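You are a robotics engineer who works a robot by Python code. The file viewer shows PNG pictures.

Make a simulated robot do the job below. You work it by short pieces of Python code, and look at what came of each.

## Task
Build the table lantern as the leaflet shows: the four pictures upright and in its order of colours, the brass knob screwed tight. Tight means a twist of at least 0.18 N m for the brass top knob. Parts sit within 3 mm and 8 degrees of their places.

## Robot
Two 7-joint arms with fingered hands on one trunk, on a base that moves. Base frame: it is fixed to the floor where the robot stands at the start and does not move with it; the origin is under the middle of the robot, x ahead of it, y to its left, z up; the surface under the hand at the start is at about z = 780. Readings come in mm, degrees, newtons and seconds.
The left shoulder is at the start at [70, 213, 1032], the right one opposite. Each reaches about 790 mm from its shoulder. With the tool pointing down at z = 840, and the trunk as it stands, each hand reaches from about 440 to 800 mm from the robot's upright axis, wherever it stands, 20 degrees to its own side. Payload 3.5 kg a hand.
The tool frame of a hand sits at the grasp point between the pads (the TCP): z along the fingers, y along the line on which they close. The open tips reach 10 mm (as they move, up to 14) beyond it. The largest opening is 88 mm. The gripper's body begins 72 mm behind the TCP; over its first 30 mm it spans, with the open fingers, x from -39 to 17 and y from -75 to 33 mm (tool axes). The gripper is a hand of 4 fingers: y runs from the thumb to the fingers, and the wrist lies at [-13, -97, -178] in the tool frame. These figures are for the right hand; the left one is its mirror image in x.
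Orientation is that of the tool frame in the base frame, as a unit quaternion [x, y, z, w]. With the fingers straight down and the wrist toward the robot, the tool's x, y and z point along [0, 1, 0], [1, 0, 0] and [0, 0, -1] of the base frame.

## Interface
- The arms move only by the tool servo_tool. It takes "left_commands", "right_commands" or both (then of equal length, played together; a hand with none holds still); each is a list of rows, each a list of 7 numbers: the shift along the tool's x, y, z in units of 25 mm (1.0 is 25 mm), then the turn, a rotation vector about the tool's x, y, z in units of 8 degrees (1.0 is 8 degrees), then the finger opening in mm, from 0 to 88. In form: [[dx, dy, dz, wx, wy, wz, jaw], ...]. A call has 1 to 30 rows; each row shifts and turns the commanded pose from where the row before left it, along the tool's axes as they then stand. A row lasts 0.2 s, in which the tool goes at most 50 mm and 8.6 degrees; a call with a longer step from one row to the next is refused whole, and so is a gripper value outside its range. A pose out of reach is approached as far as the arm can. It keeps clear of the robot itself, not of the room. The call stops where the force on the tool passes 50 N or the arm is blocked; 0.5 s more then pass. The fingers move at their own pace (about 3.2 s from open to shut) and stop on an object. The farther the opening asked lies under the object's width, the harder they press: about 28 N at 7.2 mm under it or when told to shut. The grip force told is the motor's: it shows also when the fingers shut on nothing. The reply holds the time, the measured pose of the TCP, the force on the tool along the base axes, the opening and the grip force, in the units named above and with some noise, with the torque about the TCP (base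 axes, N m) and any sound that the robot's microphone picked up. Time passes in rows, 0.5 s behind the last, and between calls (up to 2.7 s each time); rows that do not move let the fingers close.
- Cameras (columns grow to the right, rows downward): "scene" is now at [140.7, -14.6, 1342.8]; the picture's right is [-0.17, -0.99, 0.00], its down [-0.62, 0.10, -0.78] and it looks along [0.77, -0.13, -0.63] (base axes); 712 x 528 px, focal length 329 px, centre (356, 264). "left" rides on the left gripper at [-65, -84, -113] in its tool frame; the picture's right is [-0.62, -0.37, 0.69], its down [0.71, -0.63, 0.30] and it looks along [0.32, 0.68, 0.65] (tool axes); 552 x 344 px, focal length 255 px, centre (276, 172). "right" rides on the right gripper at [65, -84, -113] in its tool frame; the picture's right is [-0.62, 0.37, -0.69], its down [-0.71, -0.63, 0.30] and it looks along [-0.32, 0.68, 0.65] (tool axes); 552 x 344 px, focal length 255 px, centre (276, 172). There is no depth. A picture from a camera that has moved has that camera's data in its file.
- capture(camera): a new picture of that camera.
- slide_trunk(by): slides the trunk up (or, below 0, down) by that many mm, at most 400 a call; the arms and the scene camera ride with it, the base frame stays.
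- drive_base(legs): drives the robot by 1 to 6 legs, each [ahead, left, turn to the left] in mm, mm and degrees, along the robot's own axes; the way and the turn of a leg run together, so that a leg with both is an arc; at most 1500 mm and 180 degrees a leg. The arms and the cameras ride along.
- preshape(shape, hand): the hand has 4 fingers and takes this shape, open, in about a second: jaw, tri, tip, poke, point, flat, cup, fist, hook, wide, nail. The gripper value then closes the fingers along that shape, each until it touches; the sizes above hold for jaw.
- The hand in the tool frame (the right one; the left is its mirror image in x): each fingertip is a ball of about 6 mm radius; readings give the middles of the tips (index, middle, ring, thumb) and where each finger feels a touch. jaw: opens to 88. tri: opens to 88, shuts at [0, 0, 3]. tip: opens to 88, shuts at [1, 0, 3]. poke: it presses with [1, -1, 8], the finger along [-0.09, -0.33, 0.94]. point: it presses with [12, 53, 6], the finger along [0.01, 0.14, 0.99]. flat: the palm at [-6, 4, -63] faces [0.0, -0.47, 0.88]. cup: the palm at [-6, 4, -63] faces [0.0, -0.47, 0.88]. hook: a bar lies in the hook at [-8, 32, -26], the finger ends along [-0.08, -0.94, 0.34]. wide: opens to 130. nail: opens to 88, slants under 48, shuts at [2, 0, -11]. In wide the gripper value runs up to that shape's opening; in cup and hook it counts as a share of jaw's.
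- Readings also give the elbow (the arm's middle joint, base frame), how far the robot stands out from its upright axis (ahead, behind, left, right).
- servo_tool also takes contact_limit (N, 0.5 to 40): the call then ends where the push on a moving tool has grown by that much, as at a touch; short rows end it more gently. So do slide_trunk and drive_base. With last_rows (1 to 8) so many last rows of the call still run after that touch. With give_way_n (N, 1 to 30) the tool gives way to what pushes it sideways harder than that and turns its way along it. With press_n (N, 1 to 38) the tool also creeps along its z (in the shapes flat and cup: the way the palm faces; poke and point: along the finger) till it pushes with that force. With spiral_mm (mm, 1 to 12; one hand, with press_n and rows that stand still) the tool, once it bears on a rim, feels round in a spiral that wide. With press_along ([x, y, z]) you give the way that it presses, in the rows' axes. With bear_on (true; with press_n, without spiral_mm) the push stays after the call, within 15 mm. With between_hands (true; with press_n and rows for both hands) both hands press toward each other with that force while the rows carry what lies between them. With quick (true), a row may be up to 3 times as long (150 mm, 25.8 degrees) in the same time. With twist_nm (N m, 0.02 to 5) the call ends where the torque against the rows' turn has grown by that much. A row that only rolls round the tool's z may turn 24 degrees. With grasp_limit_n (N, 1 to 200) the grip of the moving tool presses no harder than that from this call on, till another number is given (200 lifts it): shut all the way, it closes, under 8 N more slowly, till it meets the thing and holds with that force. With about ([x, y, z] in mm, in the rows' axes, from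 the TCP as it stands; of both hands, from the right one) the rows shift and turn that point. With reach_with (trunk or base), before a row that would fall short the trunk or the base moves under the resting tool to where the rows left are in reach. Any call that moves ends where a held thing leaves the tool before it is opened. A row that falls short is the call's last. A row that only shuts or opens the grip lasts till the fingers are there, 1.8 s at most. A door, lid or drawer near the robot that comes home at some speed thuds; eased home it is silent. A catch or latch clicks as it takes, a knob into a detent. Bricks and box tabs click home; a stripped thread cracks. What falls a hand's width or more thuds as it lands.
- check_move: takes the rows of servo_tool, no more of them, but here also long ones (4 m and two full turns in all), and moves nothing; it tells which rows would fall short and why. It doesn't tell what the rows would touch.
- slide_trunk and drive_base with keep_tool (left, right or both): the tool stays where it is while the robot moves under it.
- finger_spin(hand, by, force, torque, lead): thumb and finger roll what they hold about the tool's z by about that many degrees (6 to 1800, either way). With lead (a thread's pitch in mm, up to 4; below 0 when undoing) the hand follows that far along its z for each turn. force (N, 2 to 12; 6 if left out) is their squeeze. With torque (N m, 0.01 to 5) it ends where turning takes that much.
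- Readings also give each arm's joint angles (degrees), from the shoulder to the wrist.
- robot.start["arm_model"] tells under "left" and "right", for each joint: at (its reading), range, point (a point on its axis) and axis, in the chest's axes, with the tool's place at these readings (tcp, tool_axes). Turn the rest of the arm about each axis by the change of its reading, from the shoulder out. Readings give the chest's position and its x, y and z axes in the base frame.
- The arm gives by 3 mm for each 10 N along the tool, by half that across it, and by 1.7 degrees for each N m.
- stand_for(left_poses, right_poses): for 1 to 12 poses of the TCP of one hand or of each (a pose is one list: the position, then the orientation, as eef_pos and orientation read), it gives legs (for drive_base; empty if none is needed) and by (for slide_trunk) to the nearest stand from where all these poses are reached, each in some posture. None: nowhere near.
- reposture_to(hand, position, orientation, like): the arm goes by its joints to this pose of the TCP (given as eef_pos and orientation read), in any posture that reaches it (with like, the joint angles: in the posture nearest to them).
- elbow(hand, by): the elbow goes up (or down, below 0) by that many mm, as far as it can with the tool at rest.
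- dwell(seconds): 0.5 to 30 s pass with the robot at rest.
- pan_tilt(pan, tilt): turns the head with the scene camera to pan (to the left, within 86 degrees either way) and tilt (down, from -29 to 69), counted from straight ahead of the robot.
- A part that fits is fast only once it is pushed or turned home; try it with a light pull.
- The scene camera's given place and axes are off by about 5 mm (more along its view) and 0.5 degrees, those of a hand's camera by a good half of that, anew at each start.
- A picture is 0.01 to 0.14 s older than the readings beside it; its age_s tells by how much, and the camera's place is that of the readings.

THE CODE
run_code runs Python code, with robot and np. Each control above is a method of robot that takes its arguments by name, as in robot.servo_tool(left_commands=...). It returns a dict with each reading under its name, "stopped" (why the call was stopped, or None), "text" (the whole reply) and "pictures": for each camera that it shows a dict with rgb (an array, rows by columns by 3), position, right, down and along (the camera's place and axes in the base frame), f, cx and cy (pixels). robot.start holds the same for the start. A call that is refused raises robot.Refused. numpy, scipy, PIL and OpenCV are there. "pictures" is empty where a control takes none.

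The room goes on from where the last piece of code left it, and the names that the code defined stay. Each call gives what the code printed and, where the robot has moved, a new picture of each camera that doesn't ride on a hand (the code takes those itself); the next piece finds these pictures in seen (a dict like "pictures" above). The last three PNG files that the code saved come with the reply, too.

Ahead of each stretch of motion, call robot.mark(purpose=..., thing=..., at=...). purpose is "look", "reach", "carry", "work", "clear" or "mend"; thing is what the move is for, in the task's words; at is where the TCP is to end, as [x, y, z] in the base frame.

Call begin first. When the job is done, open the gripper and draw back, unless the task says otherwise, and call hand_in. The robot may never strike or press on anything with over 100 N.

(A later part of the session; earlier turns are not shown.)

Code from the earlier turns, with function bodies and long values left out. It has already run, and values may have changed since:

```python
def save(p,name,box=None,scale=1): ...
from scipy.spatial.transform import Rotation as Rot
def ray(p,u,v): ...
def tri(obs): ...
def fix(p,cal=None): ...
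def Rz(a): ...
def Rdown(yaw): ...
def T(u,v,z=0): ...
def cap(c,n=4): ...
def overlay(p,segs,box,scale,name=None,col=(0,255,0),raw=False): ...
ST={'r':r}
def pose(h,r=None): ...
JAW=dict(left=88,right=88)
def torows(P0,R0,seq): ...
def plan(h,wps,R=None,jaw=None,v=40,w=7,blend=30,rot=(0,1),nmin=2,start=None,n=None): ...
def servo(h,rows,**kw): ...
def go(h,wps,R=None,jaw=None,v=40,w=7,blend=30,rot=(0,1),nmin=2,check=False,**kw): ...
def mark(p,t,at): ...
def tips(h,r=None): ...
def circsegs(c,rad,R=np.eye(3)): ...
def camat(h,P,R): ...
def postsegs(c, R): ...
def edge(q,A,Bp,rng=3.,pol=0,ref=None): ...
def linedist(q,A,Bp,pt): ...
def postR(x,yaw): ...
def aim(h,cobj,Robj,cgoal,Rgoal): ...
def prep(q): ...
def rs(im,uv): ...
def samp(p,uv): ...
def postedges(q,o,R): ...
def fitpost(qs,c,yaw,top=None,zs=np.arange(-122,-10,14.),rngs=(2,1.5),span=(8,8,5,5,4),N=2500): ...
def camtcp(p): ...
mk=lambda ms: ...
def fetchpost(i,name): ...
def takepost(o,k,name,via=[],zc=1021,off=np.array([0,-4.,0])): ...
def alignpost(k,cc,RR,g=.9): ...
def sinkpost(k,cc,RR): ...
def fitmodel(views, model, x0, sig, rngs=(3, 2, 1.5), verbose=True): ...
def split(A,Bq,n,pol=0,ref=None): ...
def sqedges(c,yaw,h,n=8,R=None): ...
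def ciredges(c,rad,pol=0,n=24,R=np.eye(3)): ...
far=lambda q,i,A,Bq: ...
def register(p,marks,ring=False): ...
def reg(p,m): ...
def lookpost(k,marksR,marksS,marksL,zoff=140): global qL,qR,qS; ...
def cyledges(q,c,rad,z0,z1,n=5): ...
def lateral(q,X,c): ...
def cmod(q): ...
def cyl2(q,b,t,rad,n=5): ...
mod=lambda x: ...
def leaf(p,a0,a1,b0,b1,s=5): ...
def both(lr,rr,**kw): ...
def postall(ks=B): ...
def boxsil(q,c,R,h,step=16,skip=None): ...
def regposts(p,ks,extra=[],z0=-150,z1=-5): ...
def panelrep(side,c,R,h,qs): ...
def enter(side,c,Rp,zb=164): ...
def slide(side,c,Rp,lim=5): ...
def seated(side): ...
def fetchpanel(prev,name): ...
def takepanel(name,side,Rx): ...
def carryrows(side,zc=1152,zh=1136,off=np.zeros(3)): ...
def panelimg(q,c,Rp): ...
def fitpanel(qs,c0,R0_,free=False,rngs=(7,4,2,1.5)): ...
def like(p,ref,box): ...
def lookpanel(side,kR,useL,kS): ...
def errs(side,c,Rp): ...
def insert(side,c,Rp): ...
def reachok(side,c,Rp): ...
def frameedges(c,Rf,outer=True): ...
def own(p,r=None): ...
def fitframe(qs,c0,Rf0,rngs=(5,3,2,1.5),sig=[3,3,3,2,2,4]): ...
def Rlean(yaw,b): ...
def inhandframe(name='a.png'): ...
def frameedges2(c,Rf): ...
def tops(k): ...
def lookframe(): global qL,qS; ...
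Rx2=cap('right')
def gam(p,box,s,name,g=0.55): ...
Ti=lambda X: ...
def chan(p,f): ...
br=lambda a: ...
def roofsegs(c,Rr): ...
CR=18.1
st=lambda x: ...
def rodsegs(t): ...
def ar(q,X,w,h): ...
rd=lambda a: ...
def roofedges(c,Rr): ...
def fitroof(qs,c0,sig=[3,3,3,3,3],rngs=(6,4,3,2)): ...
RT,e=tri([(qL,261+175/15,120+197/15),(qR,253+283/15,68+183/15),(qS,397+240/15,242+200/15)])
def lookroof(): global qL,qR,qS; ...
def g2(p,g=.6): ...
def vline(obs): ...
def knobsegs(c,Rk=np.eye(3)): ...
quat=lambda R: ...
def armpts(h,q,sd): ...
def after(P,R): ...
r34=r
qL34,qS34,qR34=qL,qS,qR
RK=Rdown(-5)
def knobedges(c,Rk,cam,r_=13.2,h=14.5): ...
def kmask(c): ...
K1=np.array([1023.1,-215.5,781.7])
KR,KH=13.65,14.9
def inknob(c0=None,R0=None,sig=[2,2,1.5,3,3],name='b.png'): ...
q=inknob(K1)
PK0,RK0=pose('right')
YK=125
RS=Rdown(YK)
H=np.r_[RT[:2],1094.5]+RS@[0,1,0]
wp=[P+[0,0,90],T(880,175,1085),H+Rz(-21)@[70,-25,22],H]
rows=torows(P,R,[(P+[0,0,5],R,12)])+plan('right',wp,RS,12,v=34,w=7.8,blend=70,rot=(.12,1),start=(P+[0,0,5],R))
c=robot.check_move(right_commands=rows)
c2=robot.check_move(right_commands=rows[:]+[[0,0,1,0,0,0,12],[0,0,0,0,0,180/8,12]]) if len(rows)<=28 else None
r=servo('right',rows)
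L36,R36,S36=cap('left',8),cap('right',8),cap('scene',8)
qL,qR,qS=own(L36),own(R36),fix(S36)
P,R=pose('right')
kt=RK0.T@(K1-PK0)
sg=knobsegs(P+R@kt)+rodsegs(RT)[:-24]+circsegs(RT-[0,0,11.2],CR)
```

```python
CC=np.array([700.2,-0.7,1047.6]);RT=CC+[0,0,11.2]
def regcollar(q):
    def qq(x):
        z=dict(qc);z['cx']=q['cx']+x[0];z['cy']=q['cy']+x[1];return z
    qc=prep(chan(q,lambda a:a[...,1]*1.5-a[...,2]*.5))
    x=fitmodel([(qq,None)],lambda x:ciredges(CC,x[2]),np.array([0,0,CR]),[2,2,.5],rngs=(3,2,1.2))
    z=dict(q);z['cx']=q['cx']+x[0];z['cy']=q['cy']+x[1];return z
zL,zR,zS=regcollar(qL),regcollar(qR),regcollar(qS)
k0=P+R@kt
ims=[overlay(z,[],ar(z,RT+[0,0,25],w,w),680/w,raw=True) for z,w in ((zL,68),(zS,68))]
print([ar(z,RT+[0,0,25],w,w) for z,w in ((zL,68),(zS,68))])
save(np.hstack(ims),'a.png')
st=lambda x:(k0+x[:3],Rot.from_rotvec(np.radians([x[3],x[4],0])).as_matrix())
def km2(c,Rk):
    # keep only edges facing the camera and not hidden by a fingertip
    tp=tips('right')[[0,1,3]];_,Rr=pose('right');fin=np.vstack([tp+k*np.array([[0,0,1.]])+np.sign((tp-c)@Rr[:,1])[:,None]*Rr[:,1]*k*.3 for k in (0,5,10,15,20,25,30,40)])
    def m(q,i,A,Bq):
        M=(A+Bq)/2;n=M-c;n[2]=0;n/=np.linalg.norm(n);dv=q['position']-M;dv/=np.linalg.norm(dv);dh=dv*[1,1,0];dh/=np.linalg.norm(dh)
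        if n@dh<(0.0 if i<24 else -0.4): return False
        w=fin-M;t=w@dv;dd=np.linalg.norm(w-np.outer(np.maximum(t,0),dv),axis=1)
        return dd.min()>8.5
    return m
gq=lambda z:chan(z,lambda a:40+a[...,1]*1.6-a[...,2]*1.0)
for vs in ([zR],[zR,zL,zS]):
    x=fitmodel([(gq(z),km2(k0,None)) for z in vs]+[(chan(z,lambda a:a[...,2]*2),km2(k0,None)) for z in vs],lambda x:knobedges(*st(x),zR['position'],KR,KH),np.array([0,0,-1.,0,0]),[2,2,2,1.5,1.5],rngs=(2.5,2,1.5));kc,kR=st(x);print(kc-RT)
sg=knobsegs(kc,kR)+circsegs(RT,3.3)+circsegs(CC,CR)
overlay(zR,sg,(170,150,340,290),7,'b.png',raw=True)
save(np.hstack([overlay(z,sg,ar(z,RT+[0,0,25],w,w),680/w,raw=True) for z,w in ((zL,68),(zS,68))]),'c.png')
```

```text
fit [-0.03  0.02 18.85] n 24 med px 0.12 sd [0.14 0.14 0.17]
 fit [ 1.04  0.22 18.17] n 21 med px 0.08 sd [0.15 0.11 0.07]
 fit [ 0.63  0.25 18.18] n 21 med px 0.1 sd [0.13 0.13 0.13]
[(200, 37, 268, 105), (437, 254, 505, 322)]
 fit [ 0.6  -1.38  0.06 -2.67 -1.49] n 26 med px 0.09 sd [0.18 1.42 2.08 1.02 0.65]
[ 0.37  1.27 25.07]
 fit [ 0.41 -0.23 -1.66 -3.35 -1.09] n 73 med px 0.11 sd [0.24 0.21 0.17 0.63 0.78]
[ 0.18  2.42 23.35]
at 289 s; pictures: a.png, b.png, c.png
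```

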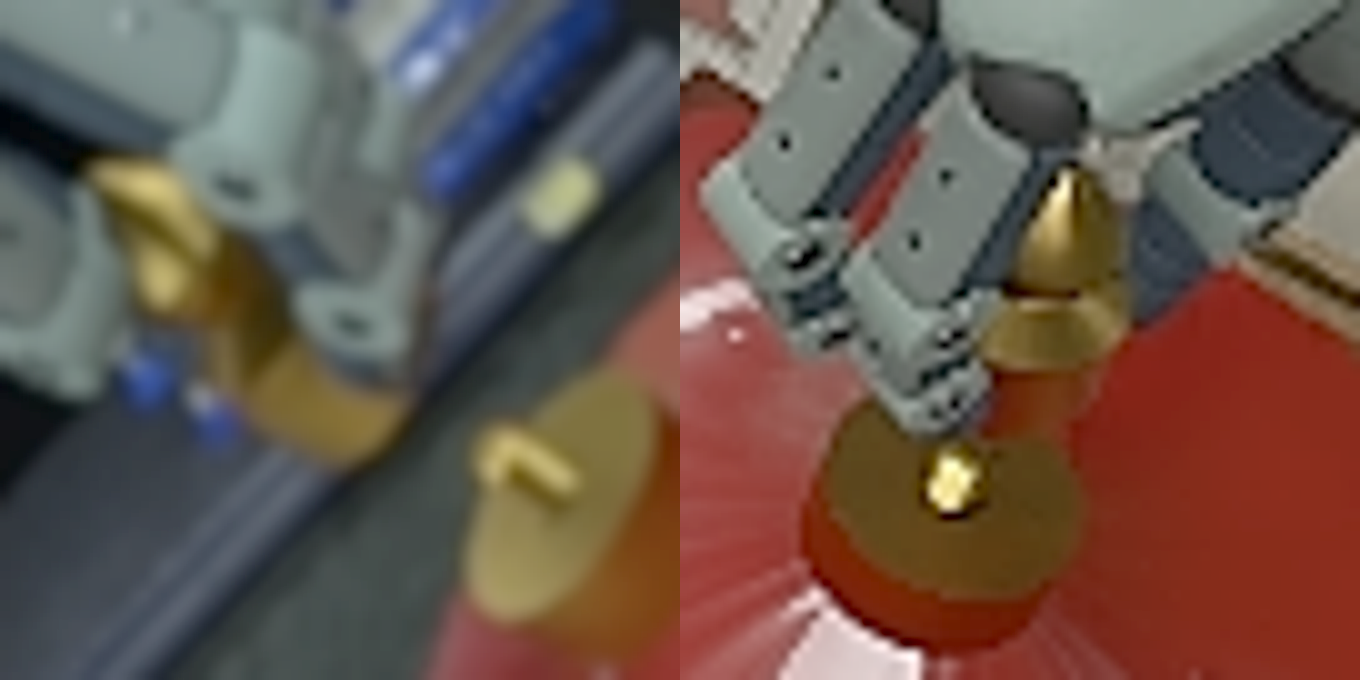

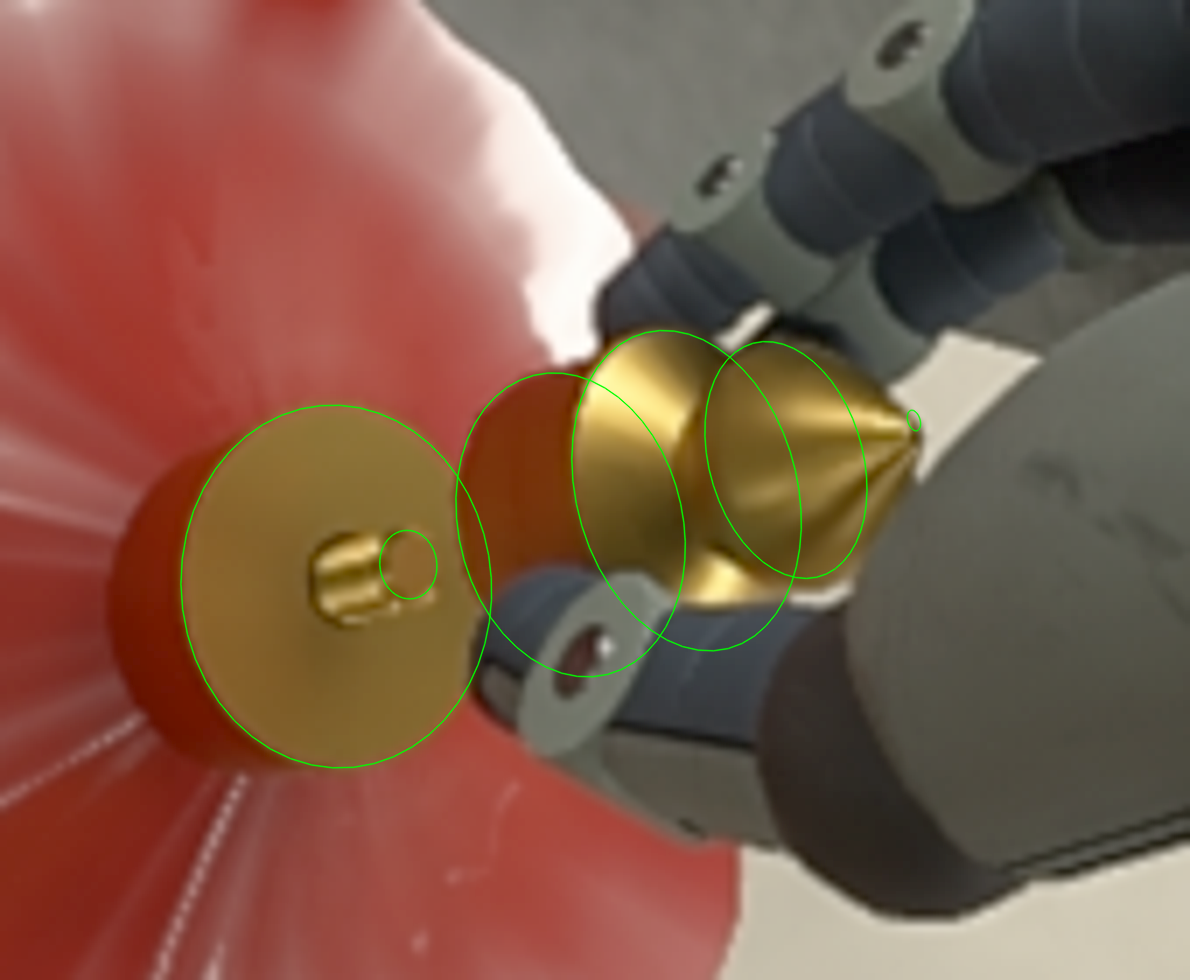

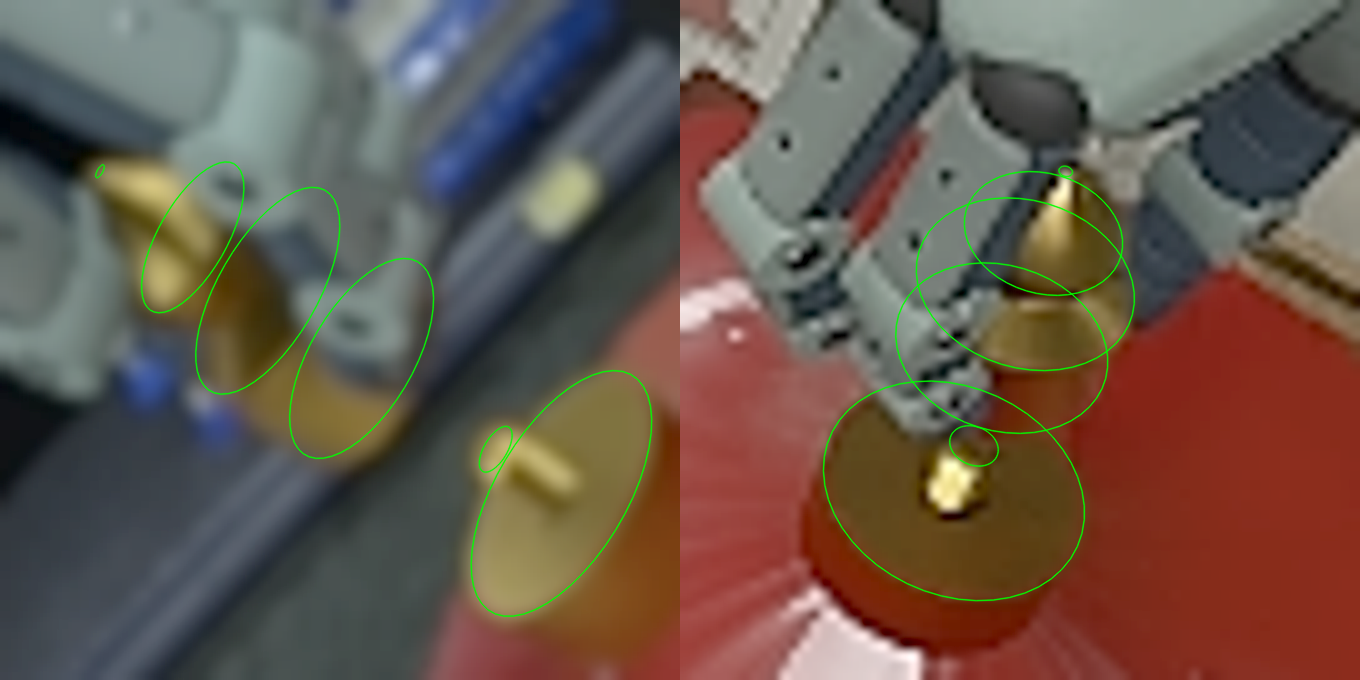

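```python
vs=[zR,zL,zS]
x=fitmodel([(gq(z),km2(k0,None)) for z in vs]+[(chan(z,lambda a:a[...,2]*2),km2(k0,None)) for z in vs]+[(chan(z,lambda a:a[...,0]*1.3),km2(k0,None)) for z in vs],lambda x:knobedges(*st(x),zR['position'],x[5],x[6]),np.array([0.4,0,-2.5,0,0,13.9,16]),[2,2,2,.3,.3,.5,1],rngs=(2,1.5,1.2));kc,kR=st(x);print(kc-RT,R.T@(kc-P))
KR,KH=x[5:];PROF=[(KR,0),(KR,KH),(10,27.5),(.8,41)]
print(tri([(zR,170+916/7,150+433/7),(zL,200+9.2,37+17.0),(zS,437+(1071-680)/10,254+16.8)]),RT)
sg=knobsegs(kc,kR)+circsegs(RT,3.3)+circsegs(CC,CR)
overlay(zR,sg,(170,150,340,290),7,'b.png',raw=True)
save(np.hstack([overlay(z,sg,ar(z,RT+[0,0,25],w,w),680/w,raw=True) for z,w in ((zL,68),(zS,68))]),'c.png')
```

```text
fit [ 1.76  2.09 -2.41  0.03 -2.2  15.2  16.35] n 106 med px 0.18 sd [0.18 0.16 0.16 0.28 0.51 0.13 0.17]
[ 1.52  4.75 22.59] [-3.51  0.47 13.4 ]
(array([ 700.26,    3.36, 1121.49]), [array([-0.1, -0.5]), array([0.1, 0.2]), array([ 0.1, -0.1])]) [ 700.2   -0.7 1058.8]
at 289 s; pictures: b.png, c.png
```

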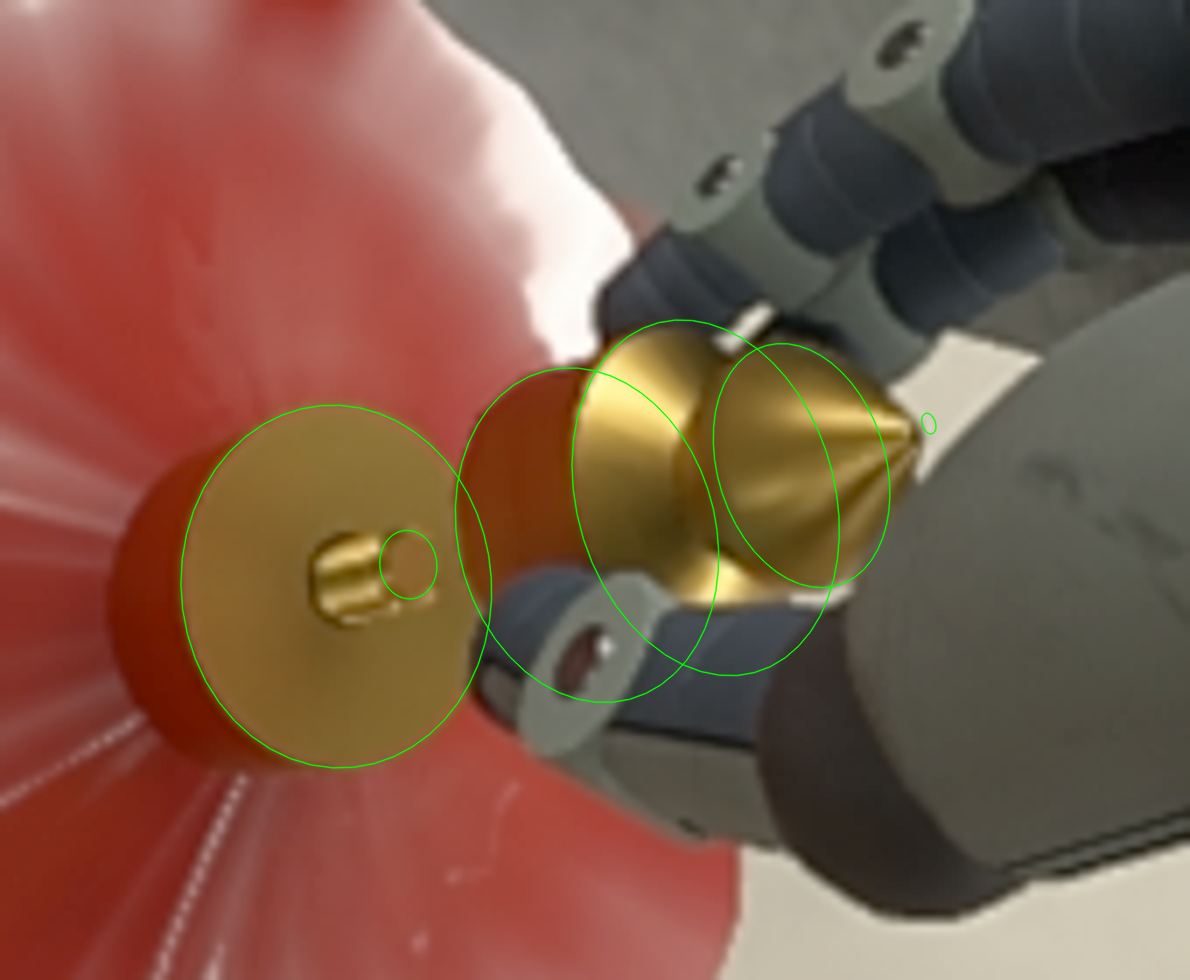

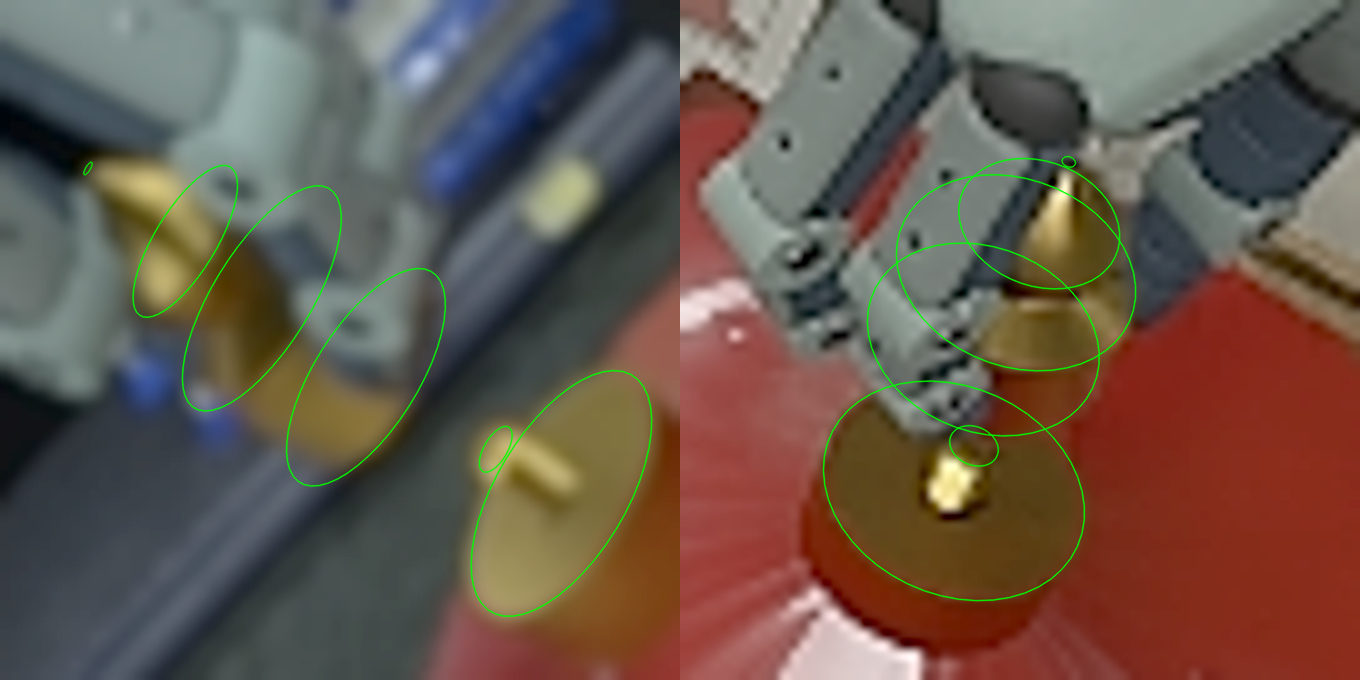

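```python
KR,KH=14,15.5;PROF=[(KR,0),(KR,KH),(10,27),(.8,40)]
P,R=pose('right');kt=R.T@(RT+[.2,3.2,22.7]-P);print(kt)
c=np.array([-.2,-3.2,0])
r=go('right',[P+c-[0,0,12],P+c-[0,0,30]],v=2.5,blend=5,contact_limit=2.5)
def lookknob(fit=True):
    global zL,zR,zS
    Lx,Rx,Sx=cap('left',8),cap('right',8),cap('scene',8);P,R=pose('right')
    zL=like(Lx,zL36,(290,120,420,215));zS=like(Sx,zS36,(360,345,500,445));zR=own(Rx);zR['cx']+=1.04;zR['cy']+=.22
    kc=P+R@kt;print('by reading',kc-RT)
    sg=knobsegs(kc)+circsegs(CC,CR)
    save(np.hstack([overlay(zR,s_,(195,170,320,275),5.5,raw=True) for s_ in (sg,[])]),'b.png')
    save(np.vstack([np.hstack([overlay(z,s_,ar(z,RT+[0,0,10],50,50),11,raw=True) for z in (zL,zS)]) for s_ in (sg,[])]),'c.png')
zL36,zS36=zL,zS
lookknob()
```

```text
[-1.54 -0.04 13.3 ]
right t 292.3 pos [ 699.6   -1.5 1067.3] yaw/lean [124.91  -0.07  -0.14] F [0.0, 0.5, 0.0] M [0.04, 0.05, -0.01] w 19.9 g 10.7 stopped: stopped in row 15 (right hand): the force on the tool changed by as much as was asked; the commanded pose now lies on the row's line, as far along as the tool got
    right_touch : [[5.5, 12.1, 3.5], [-6.7, 13.3, 3.2], None, [-1.0, -13.2, 2.1]]
    right joints allow a turn about the tool's z of : [210.0, -90.0]
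    stopped in row 15 (right hand) : the force on the tool changed by as much as was asked; the commanded pose now lies on the row's line, as far along as the tool got
 shift left [-0.03 -0.  ]
 shift scene [ 0.06 -0.02]
by reading [ 0.67  0.01 -4.8 ]
at 292 s; pictures: scene, b.png, c.png
```

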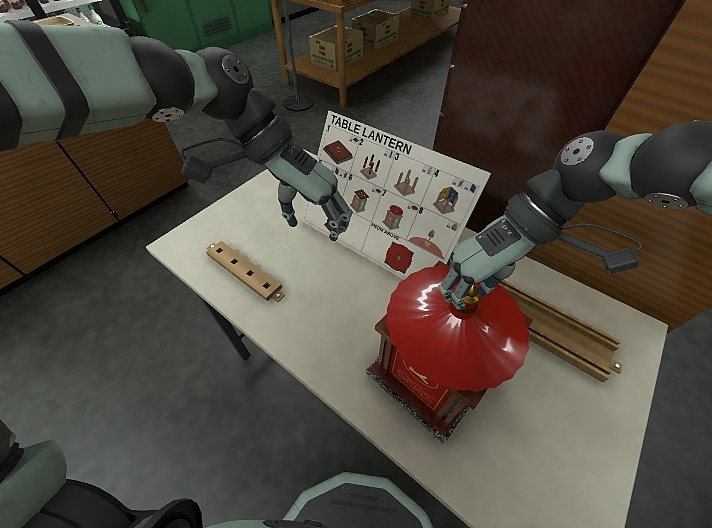

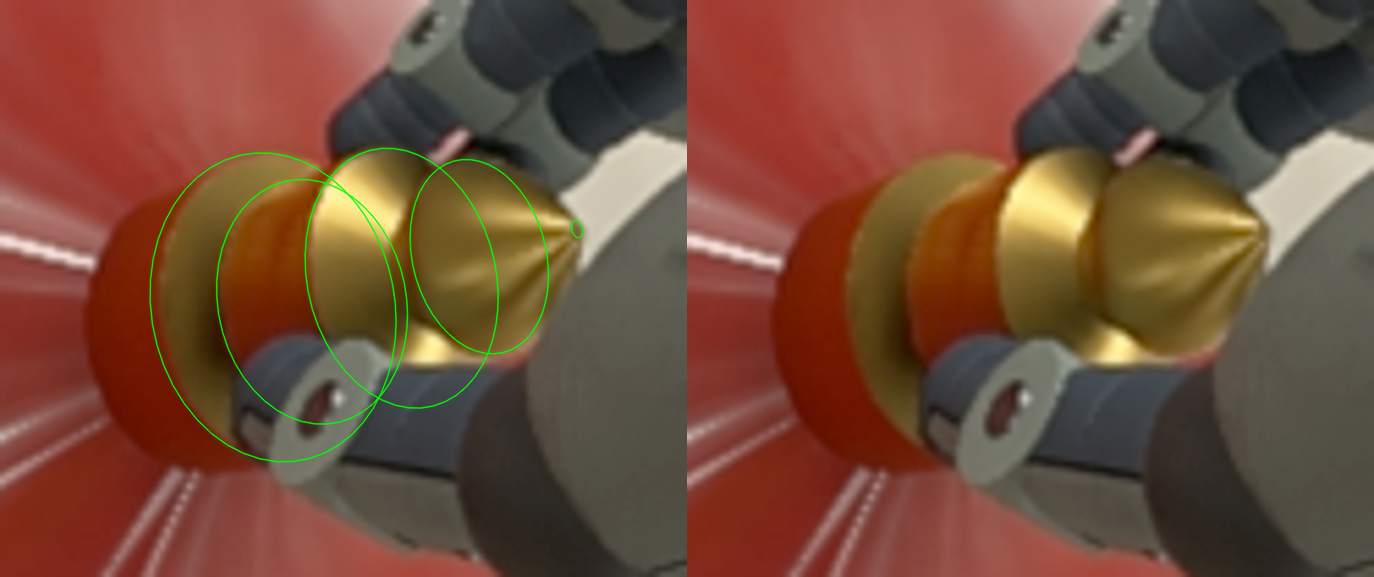

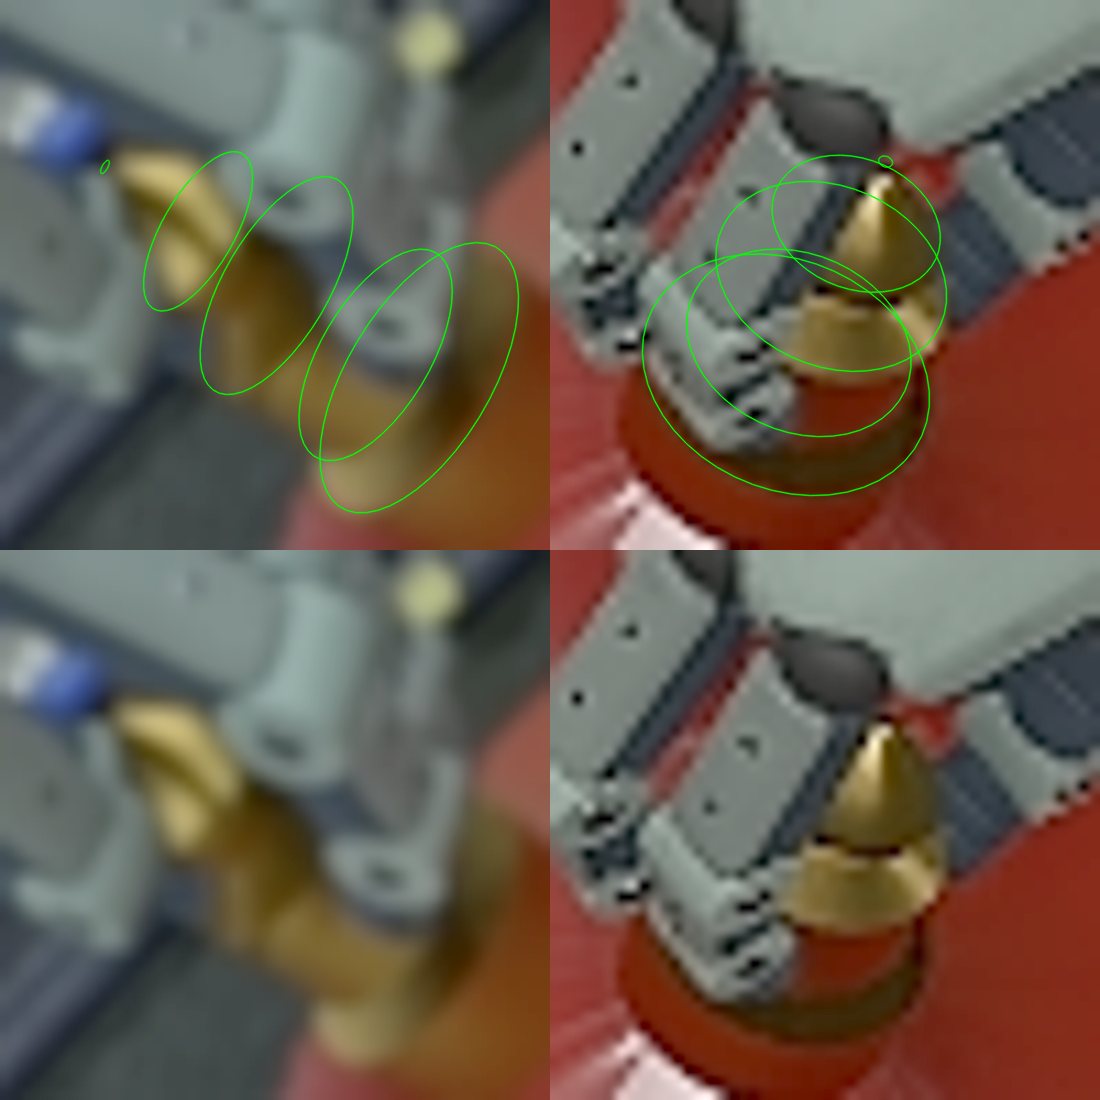

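```python
P,R=pose('right')
mark('work','brass knob',P-[0,0,5])
rows=[[0,0,0,0,0,w/8,12] for w in [4,8]+[12]*13+[8,4]]
try:
    r=servo('right',rows,press_n=3,twist_nm=0.25,about=[-1.5,0.1,0])
except robot.Refused as e:
    print('refused',e)
else:
    print(r['text'][-500:]);lookknob()
```

```text
right t 296.1 pos [ 701.7    0.7 1066.2] yaw/lean [-54.98  -0.22  -0.43] F [0.5, -0.6, 2.0] M [0.01, 0.01, 0.02] w 20.4 g 10.0 stopped: None
    right_touch : [[5.0, 11.8, 3.2], [-6.2, 12.9, 3.2], None, [-0.8, -12.8, 1.9]]
    right joints allow a turn about the tool's z of : [20.0, -270.0]
8, 3.2], [-6.2, 12.9, 3.2], -, [-0.8, -12.8, 1.9]]
right_joint angles: [161.9, -12.1, 45.0, 118.0, 55.7, -40.5, 72.6]
right_elbow: [485.1, -59.6, 1429.7]
right joints allow a turn about the tool's z of: [20.0, -270.0]
trunk travel left (down, up): [-727.0, 113.0]
robot x, y, heading: [289.8, 43.1, 9.1]
stands out: [539.0, 265.0, 413.0, 275.0]
chest position: [292.3, 42.1, 1164.0]
chest axes: [[0.9875, 0.1576, -0.0027], [-0.1576, 0.9875, -0.001], [0.0026, 0.0014, 1.0]]
head pan, tilt: [8.0, 51.9]
 shift left [-0.31 -0.27]
 shift scene [ 0.39 -0.08]
by reading [ 0.16  0.45 -5.89]
at 296 s; pictures: scene, b.png, c.png
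```

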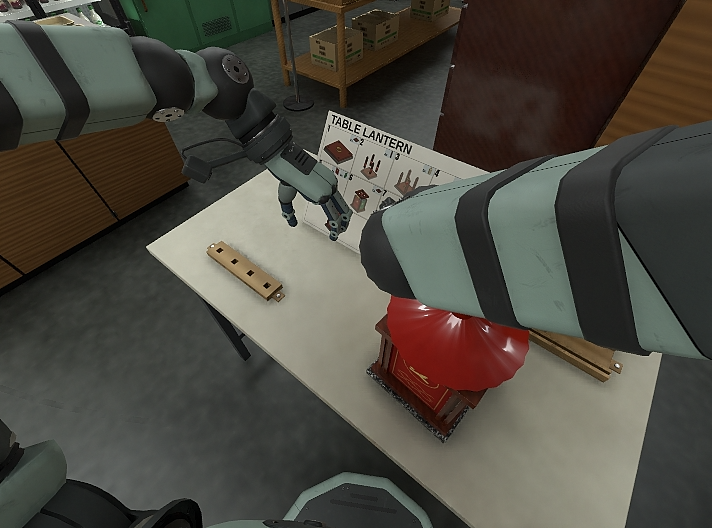

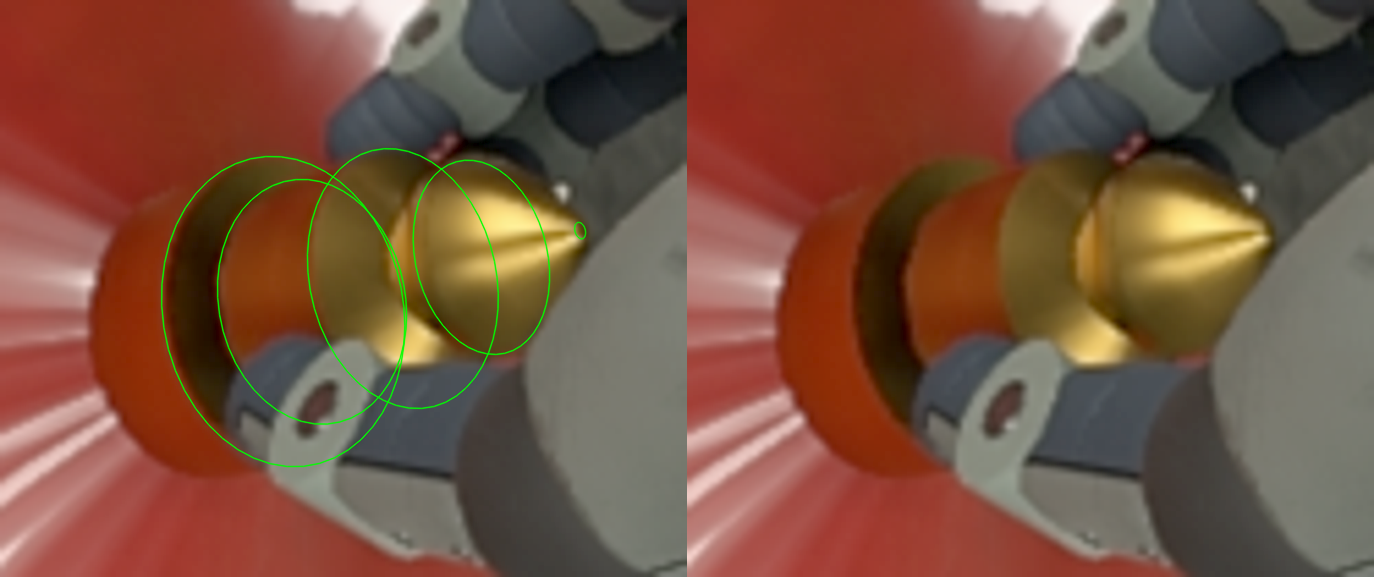

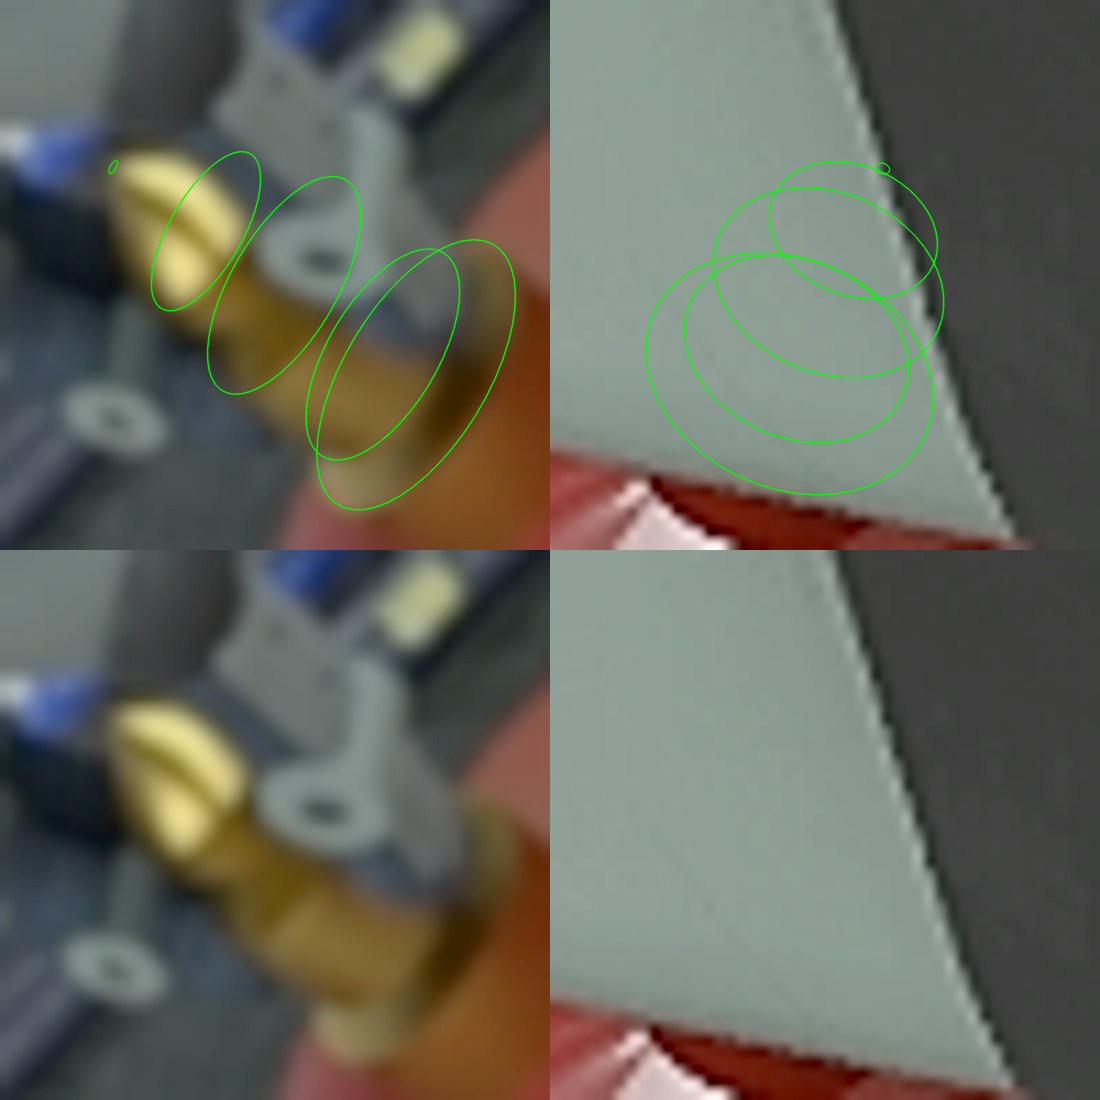

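```python
q=dict(R36);q.pop('raw',None);q.update(camat('right',np.zeros(3),np.eye(3)));qT=fix(q)
def onx(u,v,x):
    o,d=ray(qT,u,v);return (o+d*(x-o[0])/d[0]).round(1)
for x in (-1,0.5):
    print('w35 PIP',onx(617/2,377/2,x),'DIP',onx(615/2,425/2,x),' w56 PIP',onx(625/2,365/2,x),'DIP',onx(603/2,423/2,x))
P_,R_=pose('right',r34)
for nm,(u,v) in dict(PIP=(757,265),DIP=(813,287)).items():
    o,d=ray(qS34,300+u/3,150+v/3);o=R_.T@(o-P_);d=R_.T@d;print(nm,(o+d*(0-o[0])/d[0]).round(1))
Rk=np.diag([1,-1,-1.])
q=dict(qT);q['rgb']=Rx2['rgb'];overlay(q,knobsegs(np.array([0,-.5,14.5]),Rk),(200,130,400,290),6,'a.png',raw=True)
```

```text
w35 PIP [ -1.   17.5 -27.1] DIP [ -1.   -3.2 -34.1]  w56 PIP [ -1.   22.2 -28.4] DIP [ -1.   -1.2 -29.3]
w35 PIP [  0.5  15.2 -29.1] DIP [  0.5  -5.  -35.9]  w56 PIP [  0.5  19.8 -30.3] DIP [  0.5  -3.1 -31.2]
PIP [  0.   25.8 -28.3]
DIP [  0.    2.7 -27.8]
at 296 s; pictures: a.png
```

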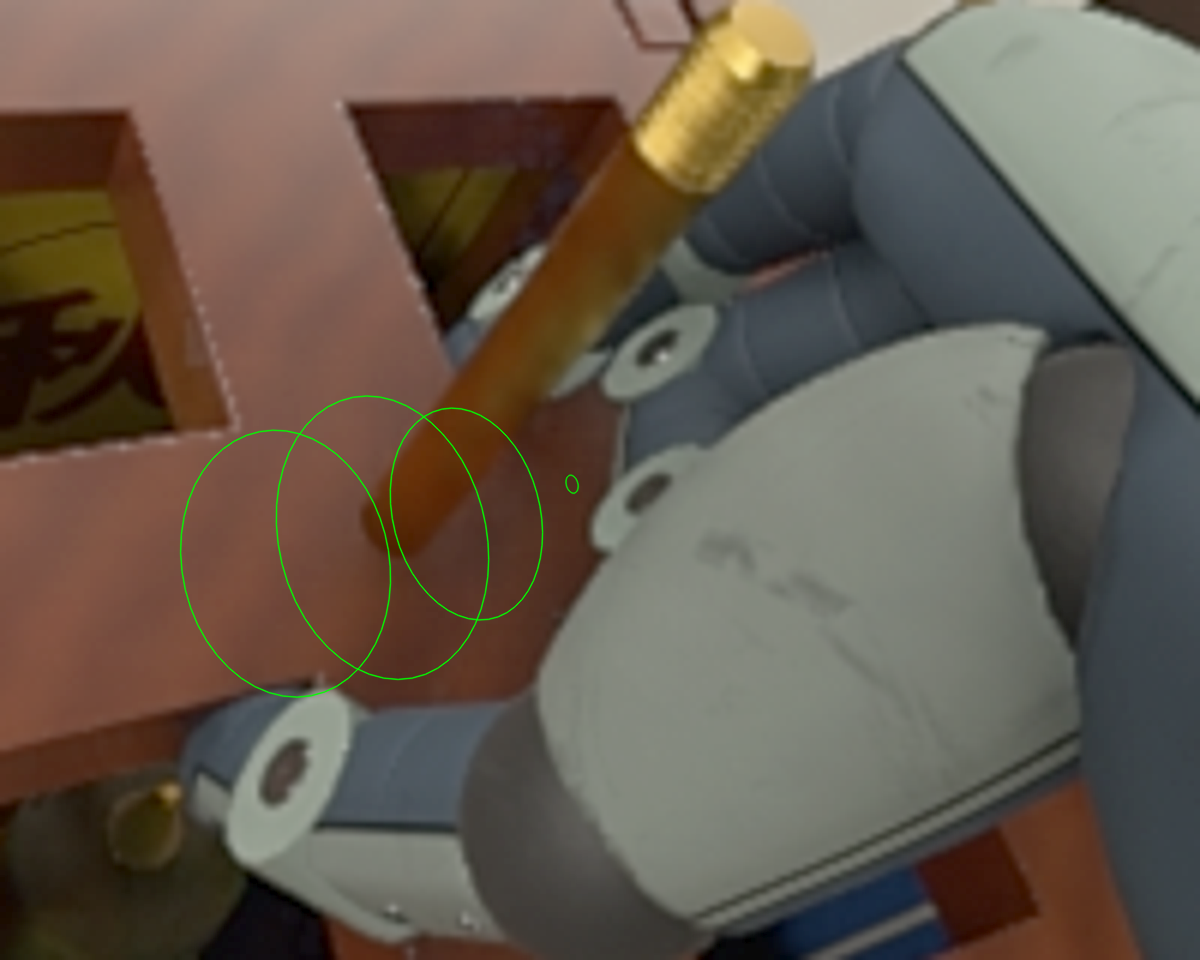

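```python
P,R=pose('right');ZK=P[2]
AX=RT+[.5,.2,0];RS=Rdown(110)
G=np.r_[AX[:2],ZK+.5]-RS@[0.2,-1,0]
mark('reach','brass knob',G)
rows=torows(P,R,[(P+[0,0,.6],R,44)]+[(P+[0,0,1.2],R,44)]*3)
rows+=plan('right',[G+[0,0,42]],RS,56,v=10,w=8.3,start=(P+[0,0,1.2],R))
print(len(rows),np.round(np.sum(rows,0),2),robot.check_move(right_commands=rows)['text'][:60])
r=servo('right',rows)
lookknob()
```

```text
26 [  -0.     -0.03   -1.7    -0.07    0.05  -20.62 1408.  ] every row is in reach
right fingertips at the last pose, as 
right t 303.6 pos [ 700.2   -1.9 1105.9] yaw/lean [109.93   0.35   0.64] F [0.5, -0.4, 0.4] M [0.01, -0.02, 0.0] w 54.9 g 0.0 stopped: None
    right joints allow a turn about the tool's z of : [200.0, -110.0]
 shift left [0.16 0.03]
 shift scene [-0.07 -0.05]
by reading [ 1.54 -0.56 33.82]
at 304 s; pictures: scene, b.png, c.png
```

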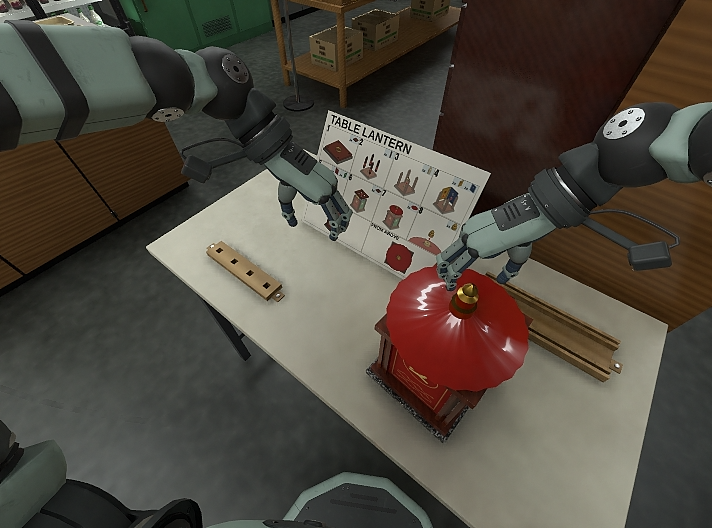

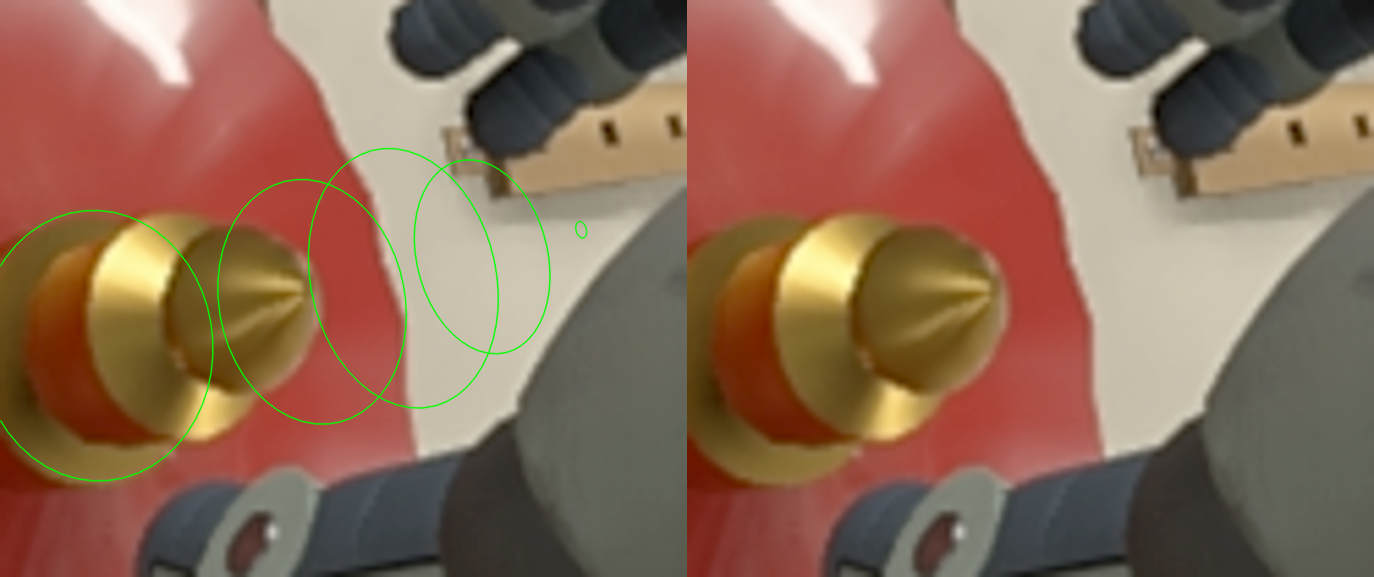

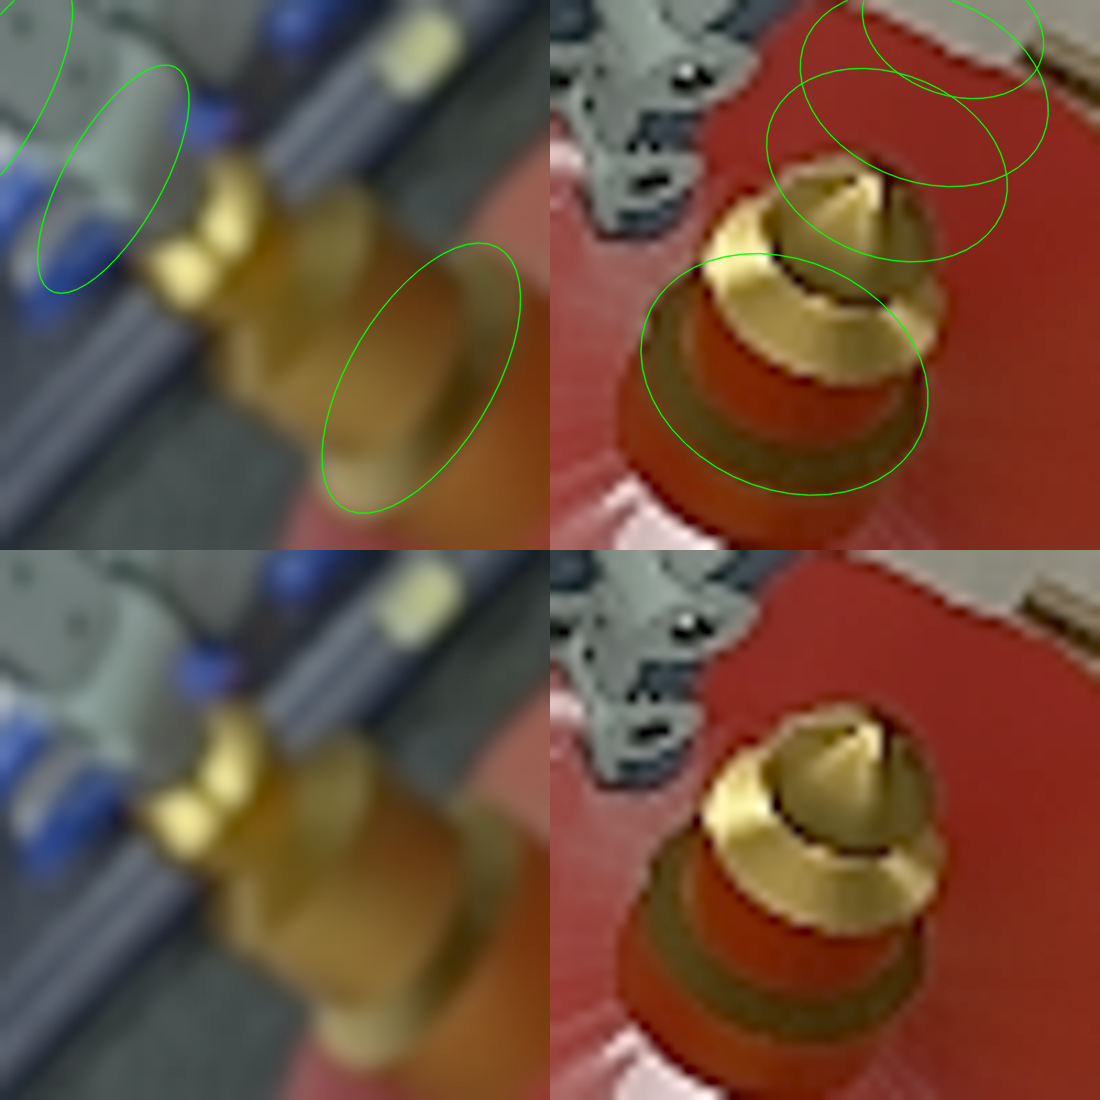

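```python
def gapfit(g0,free=False,views='RSL',show=True):
    zs=[dict(R=zR,S=zS,L=zL)[k] for k in views];out=[];ims=[]
    for z,k in zip(zs,views):
        # per camera: image shift + gap, knob on the collar's axis
        def qq(f):
            qc=prep(chan(z,f))
            def g(x):
                w=dict(qc);w['cx']=z['cx']+x[0];w['cy']=z['cy']+x[1];return w
            return g
        km=km2(CC,None)
        def m(q,i,A,Bq): return km(q,i if i<48 else 30,A,Bq)
        x=fitmodel([(qq(lambda a:a[...,1]*1.5),m),(qq(lambda a:128+a[...,0]-1.6*a[...,1]),m)],lambda x:knobedges(CC+[0,0,x[2]],np.eye(3),z['position'],x[3],x[4])+ciredges(CC,CR),np.array([0,0,g0,KR,KH]),[2,2,2]+([.4,.6] if free else [.01,.01]),rngs=(2,1.5,1),verbose=False)
        w=dict(z);w['cx']=z['cx']+x[0];w['cy']=z['cy']+x[1];out.append(x);print(k,x)
        W=100 if k=='R' else 50
        ims.append(np.vstack([overlay(w,s_,ar(w,CC+[0,0,18],W,W),450/W,raw=True) for s_ in (knobsegs(CC+[0,0,x[2]])+circsegs(CC,CR),[])]))
    if show: save(np.hstack(ims),'a.png')
    return out
o=gapfit(5,True)
zR37,zS37,zL37=zR,zS,zL
ST['r']=robot.preshape(shape='tip',hand='right');JAW['right']=88
P,R=pose('right')
rows=torows(P,R,[(P-[0,0,k],R,38) for k in (1,3,6,9,12)])+plan('right',[G+[0,0,20],G],RS,38,v=4,blend=5,start=(P-[0,0,12],R))
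r=servo('right',rows,contact_limit=3);print(r['right_fingertips'])
lookknob()
```

```text
R [-1.06  0.92  5.78 14.08 14.75]
S [-0.01 -0.05  6.86 13.96 13.21]
L [-0.19  0.23  3.9  13.2  15.66]
right t 309.0 pos [ 700.5    0.9 1067.2] yaw/lean [110.04  -0.34  -0.06] F [0.6, -0.2, 0.4] M [-0.02, 0.01, -0.01] w 38.0 g 0.1 stopped: None
    right joints allow a turn about the tool's z of : [200.0, -100.0]
[[0.0, 24.8, 4.0], [-7.3, -3.4, -40.1], [-21.4, -6.1, -46.0], [0.9, -25.7, 2.5]]
 shift left [0.16 0.08]
 shift scene [-0.09 -0.02]
by reading [ 1.68  2.08 -4.91]
at 309 s; pictures: scene, a.png, b.png, c.png
```

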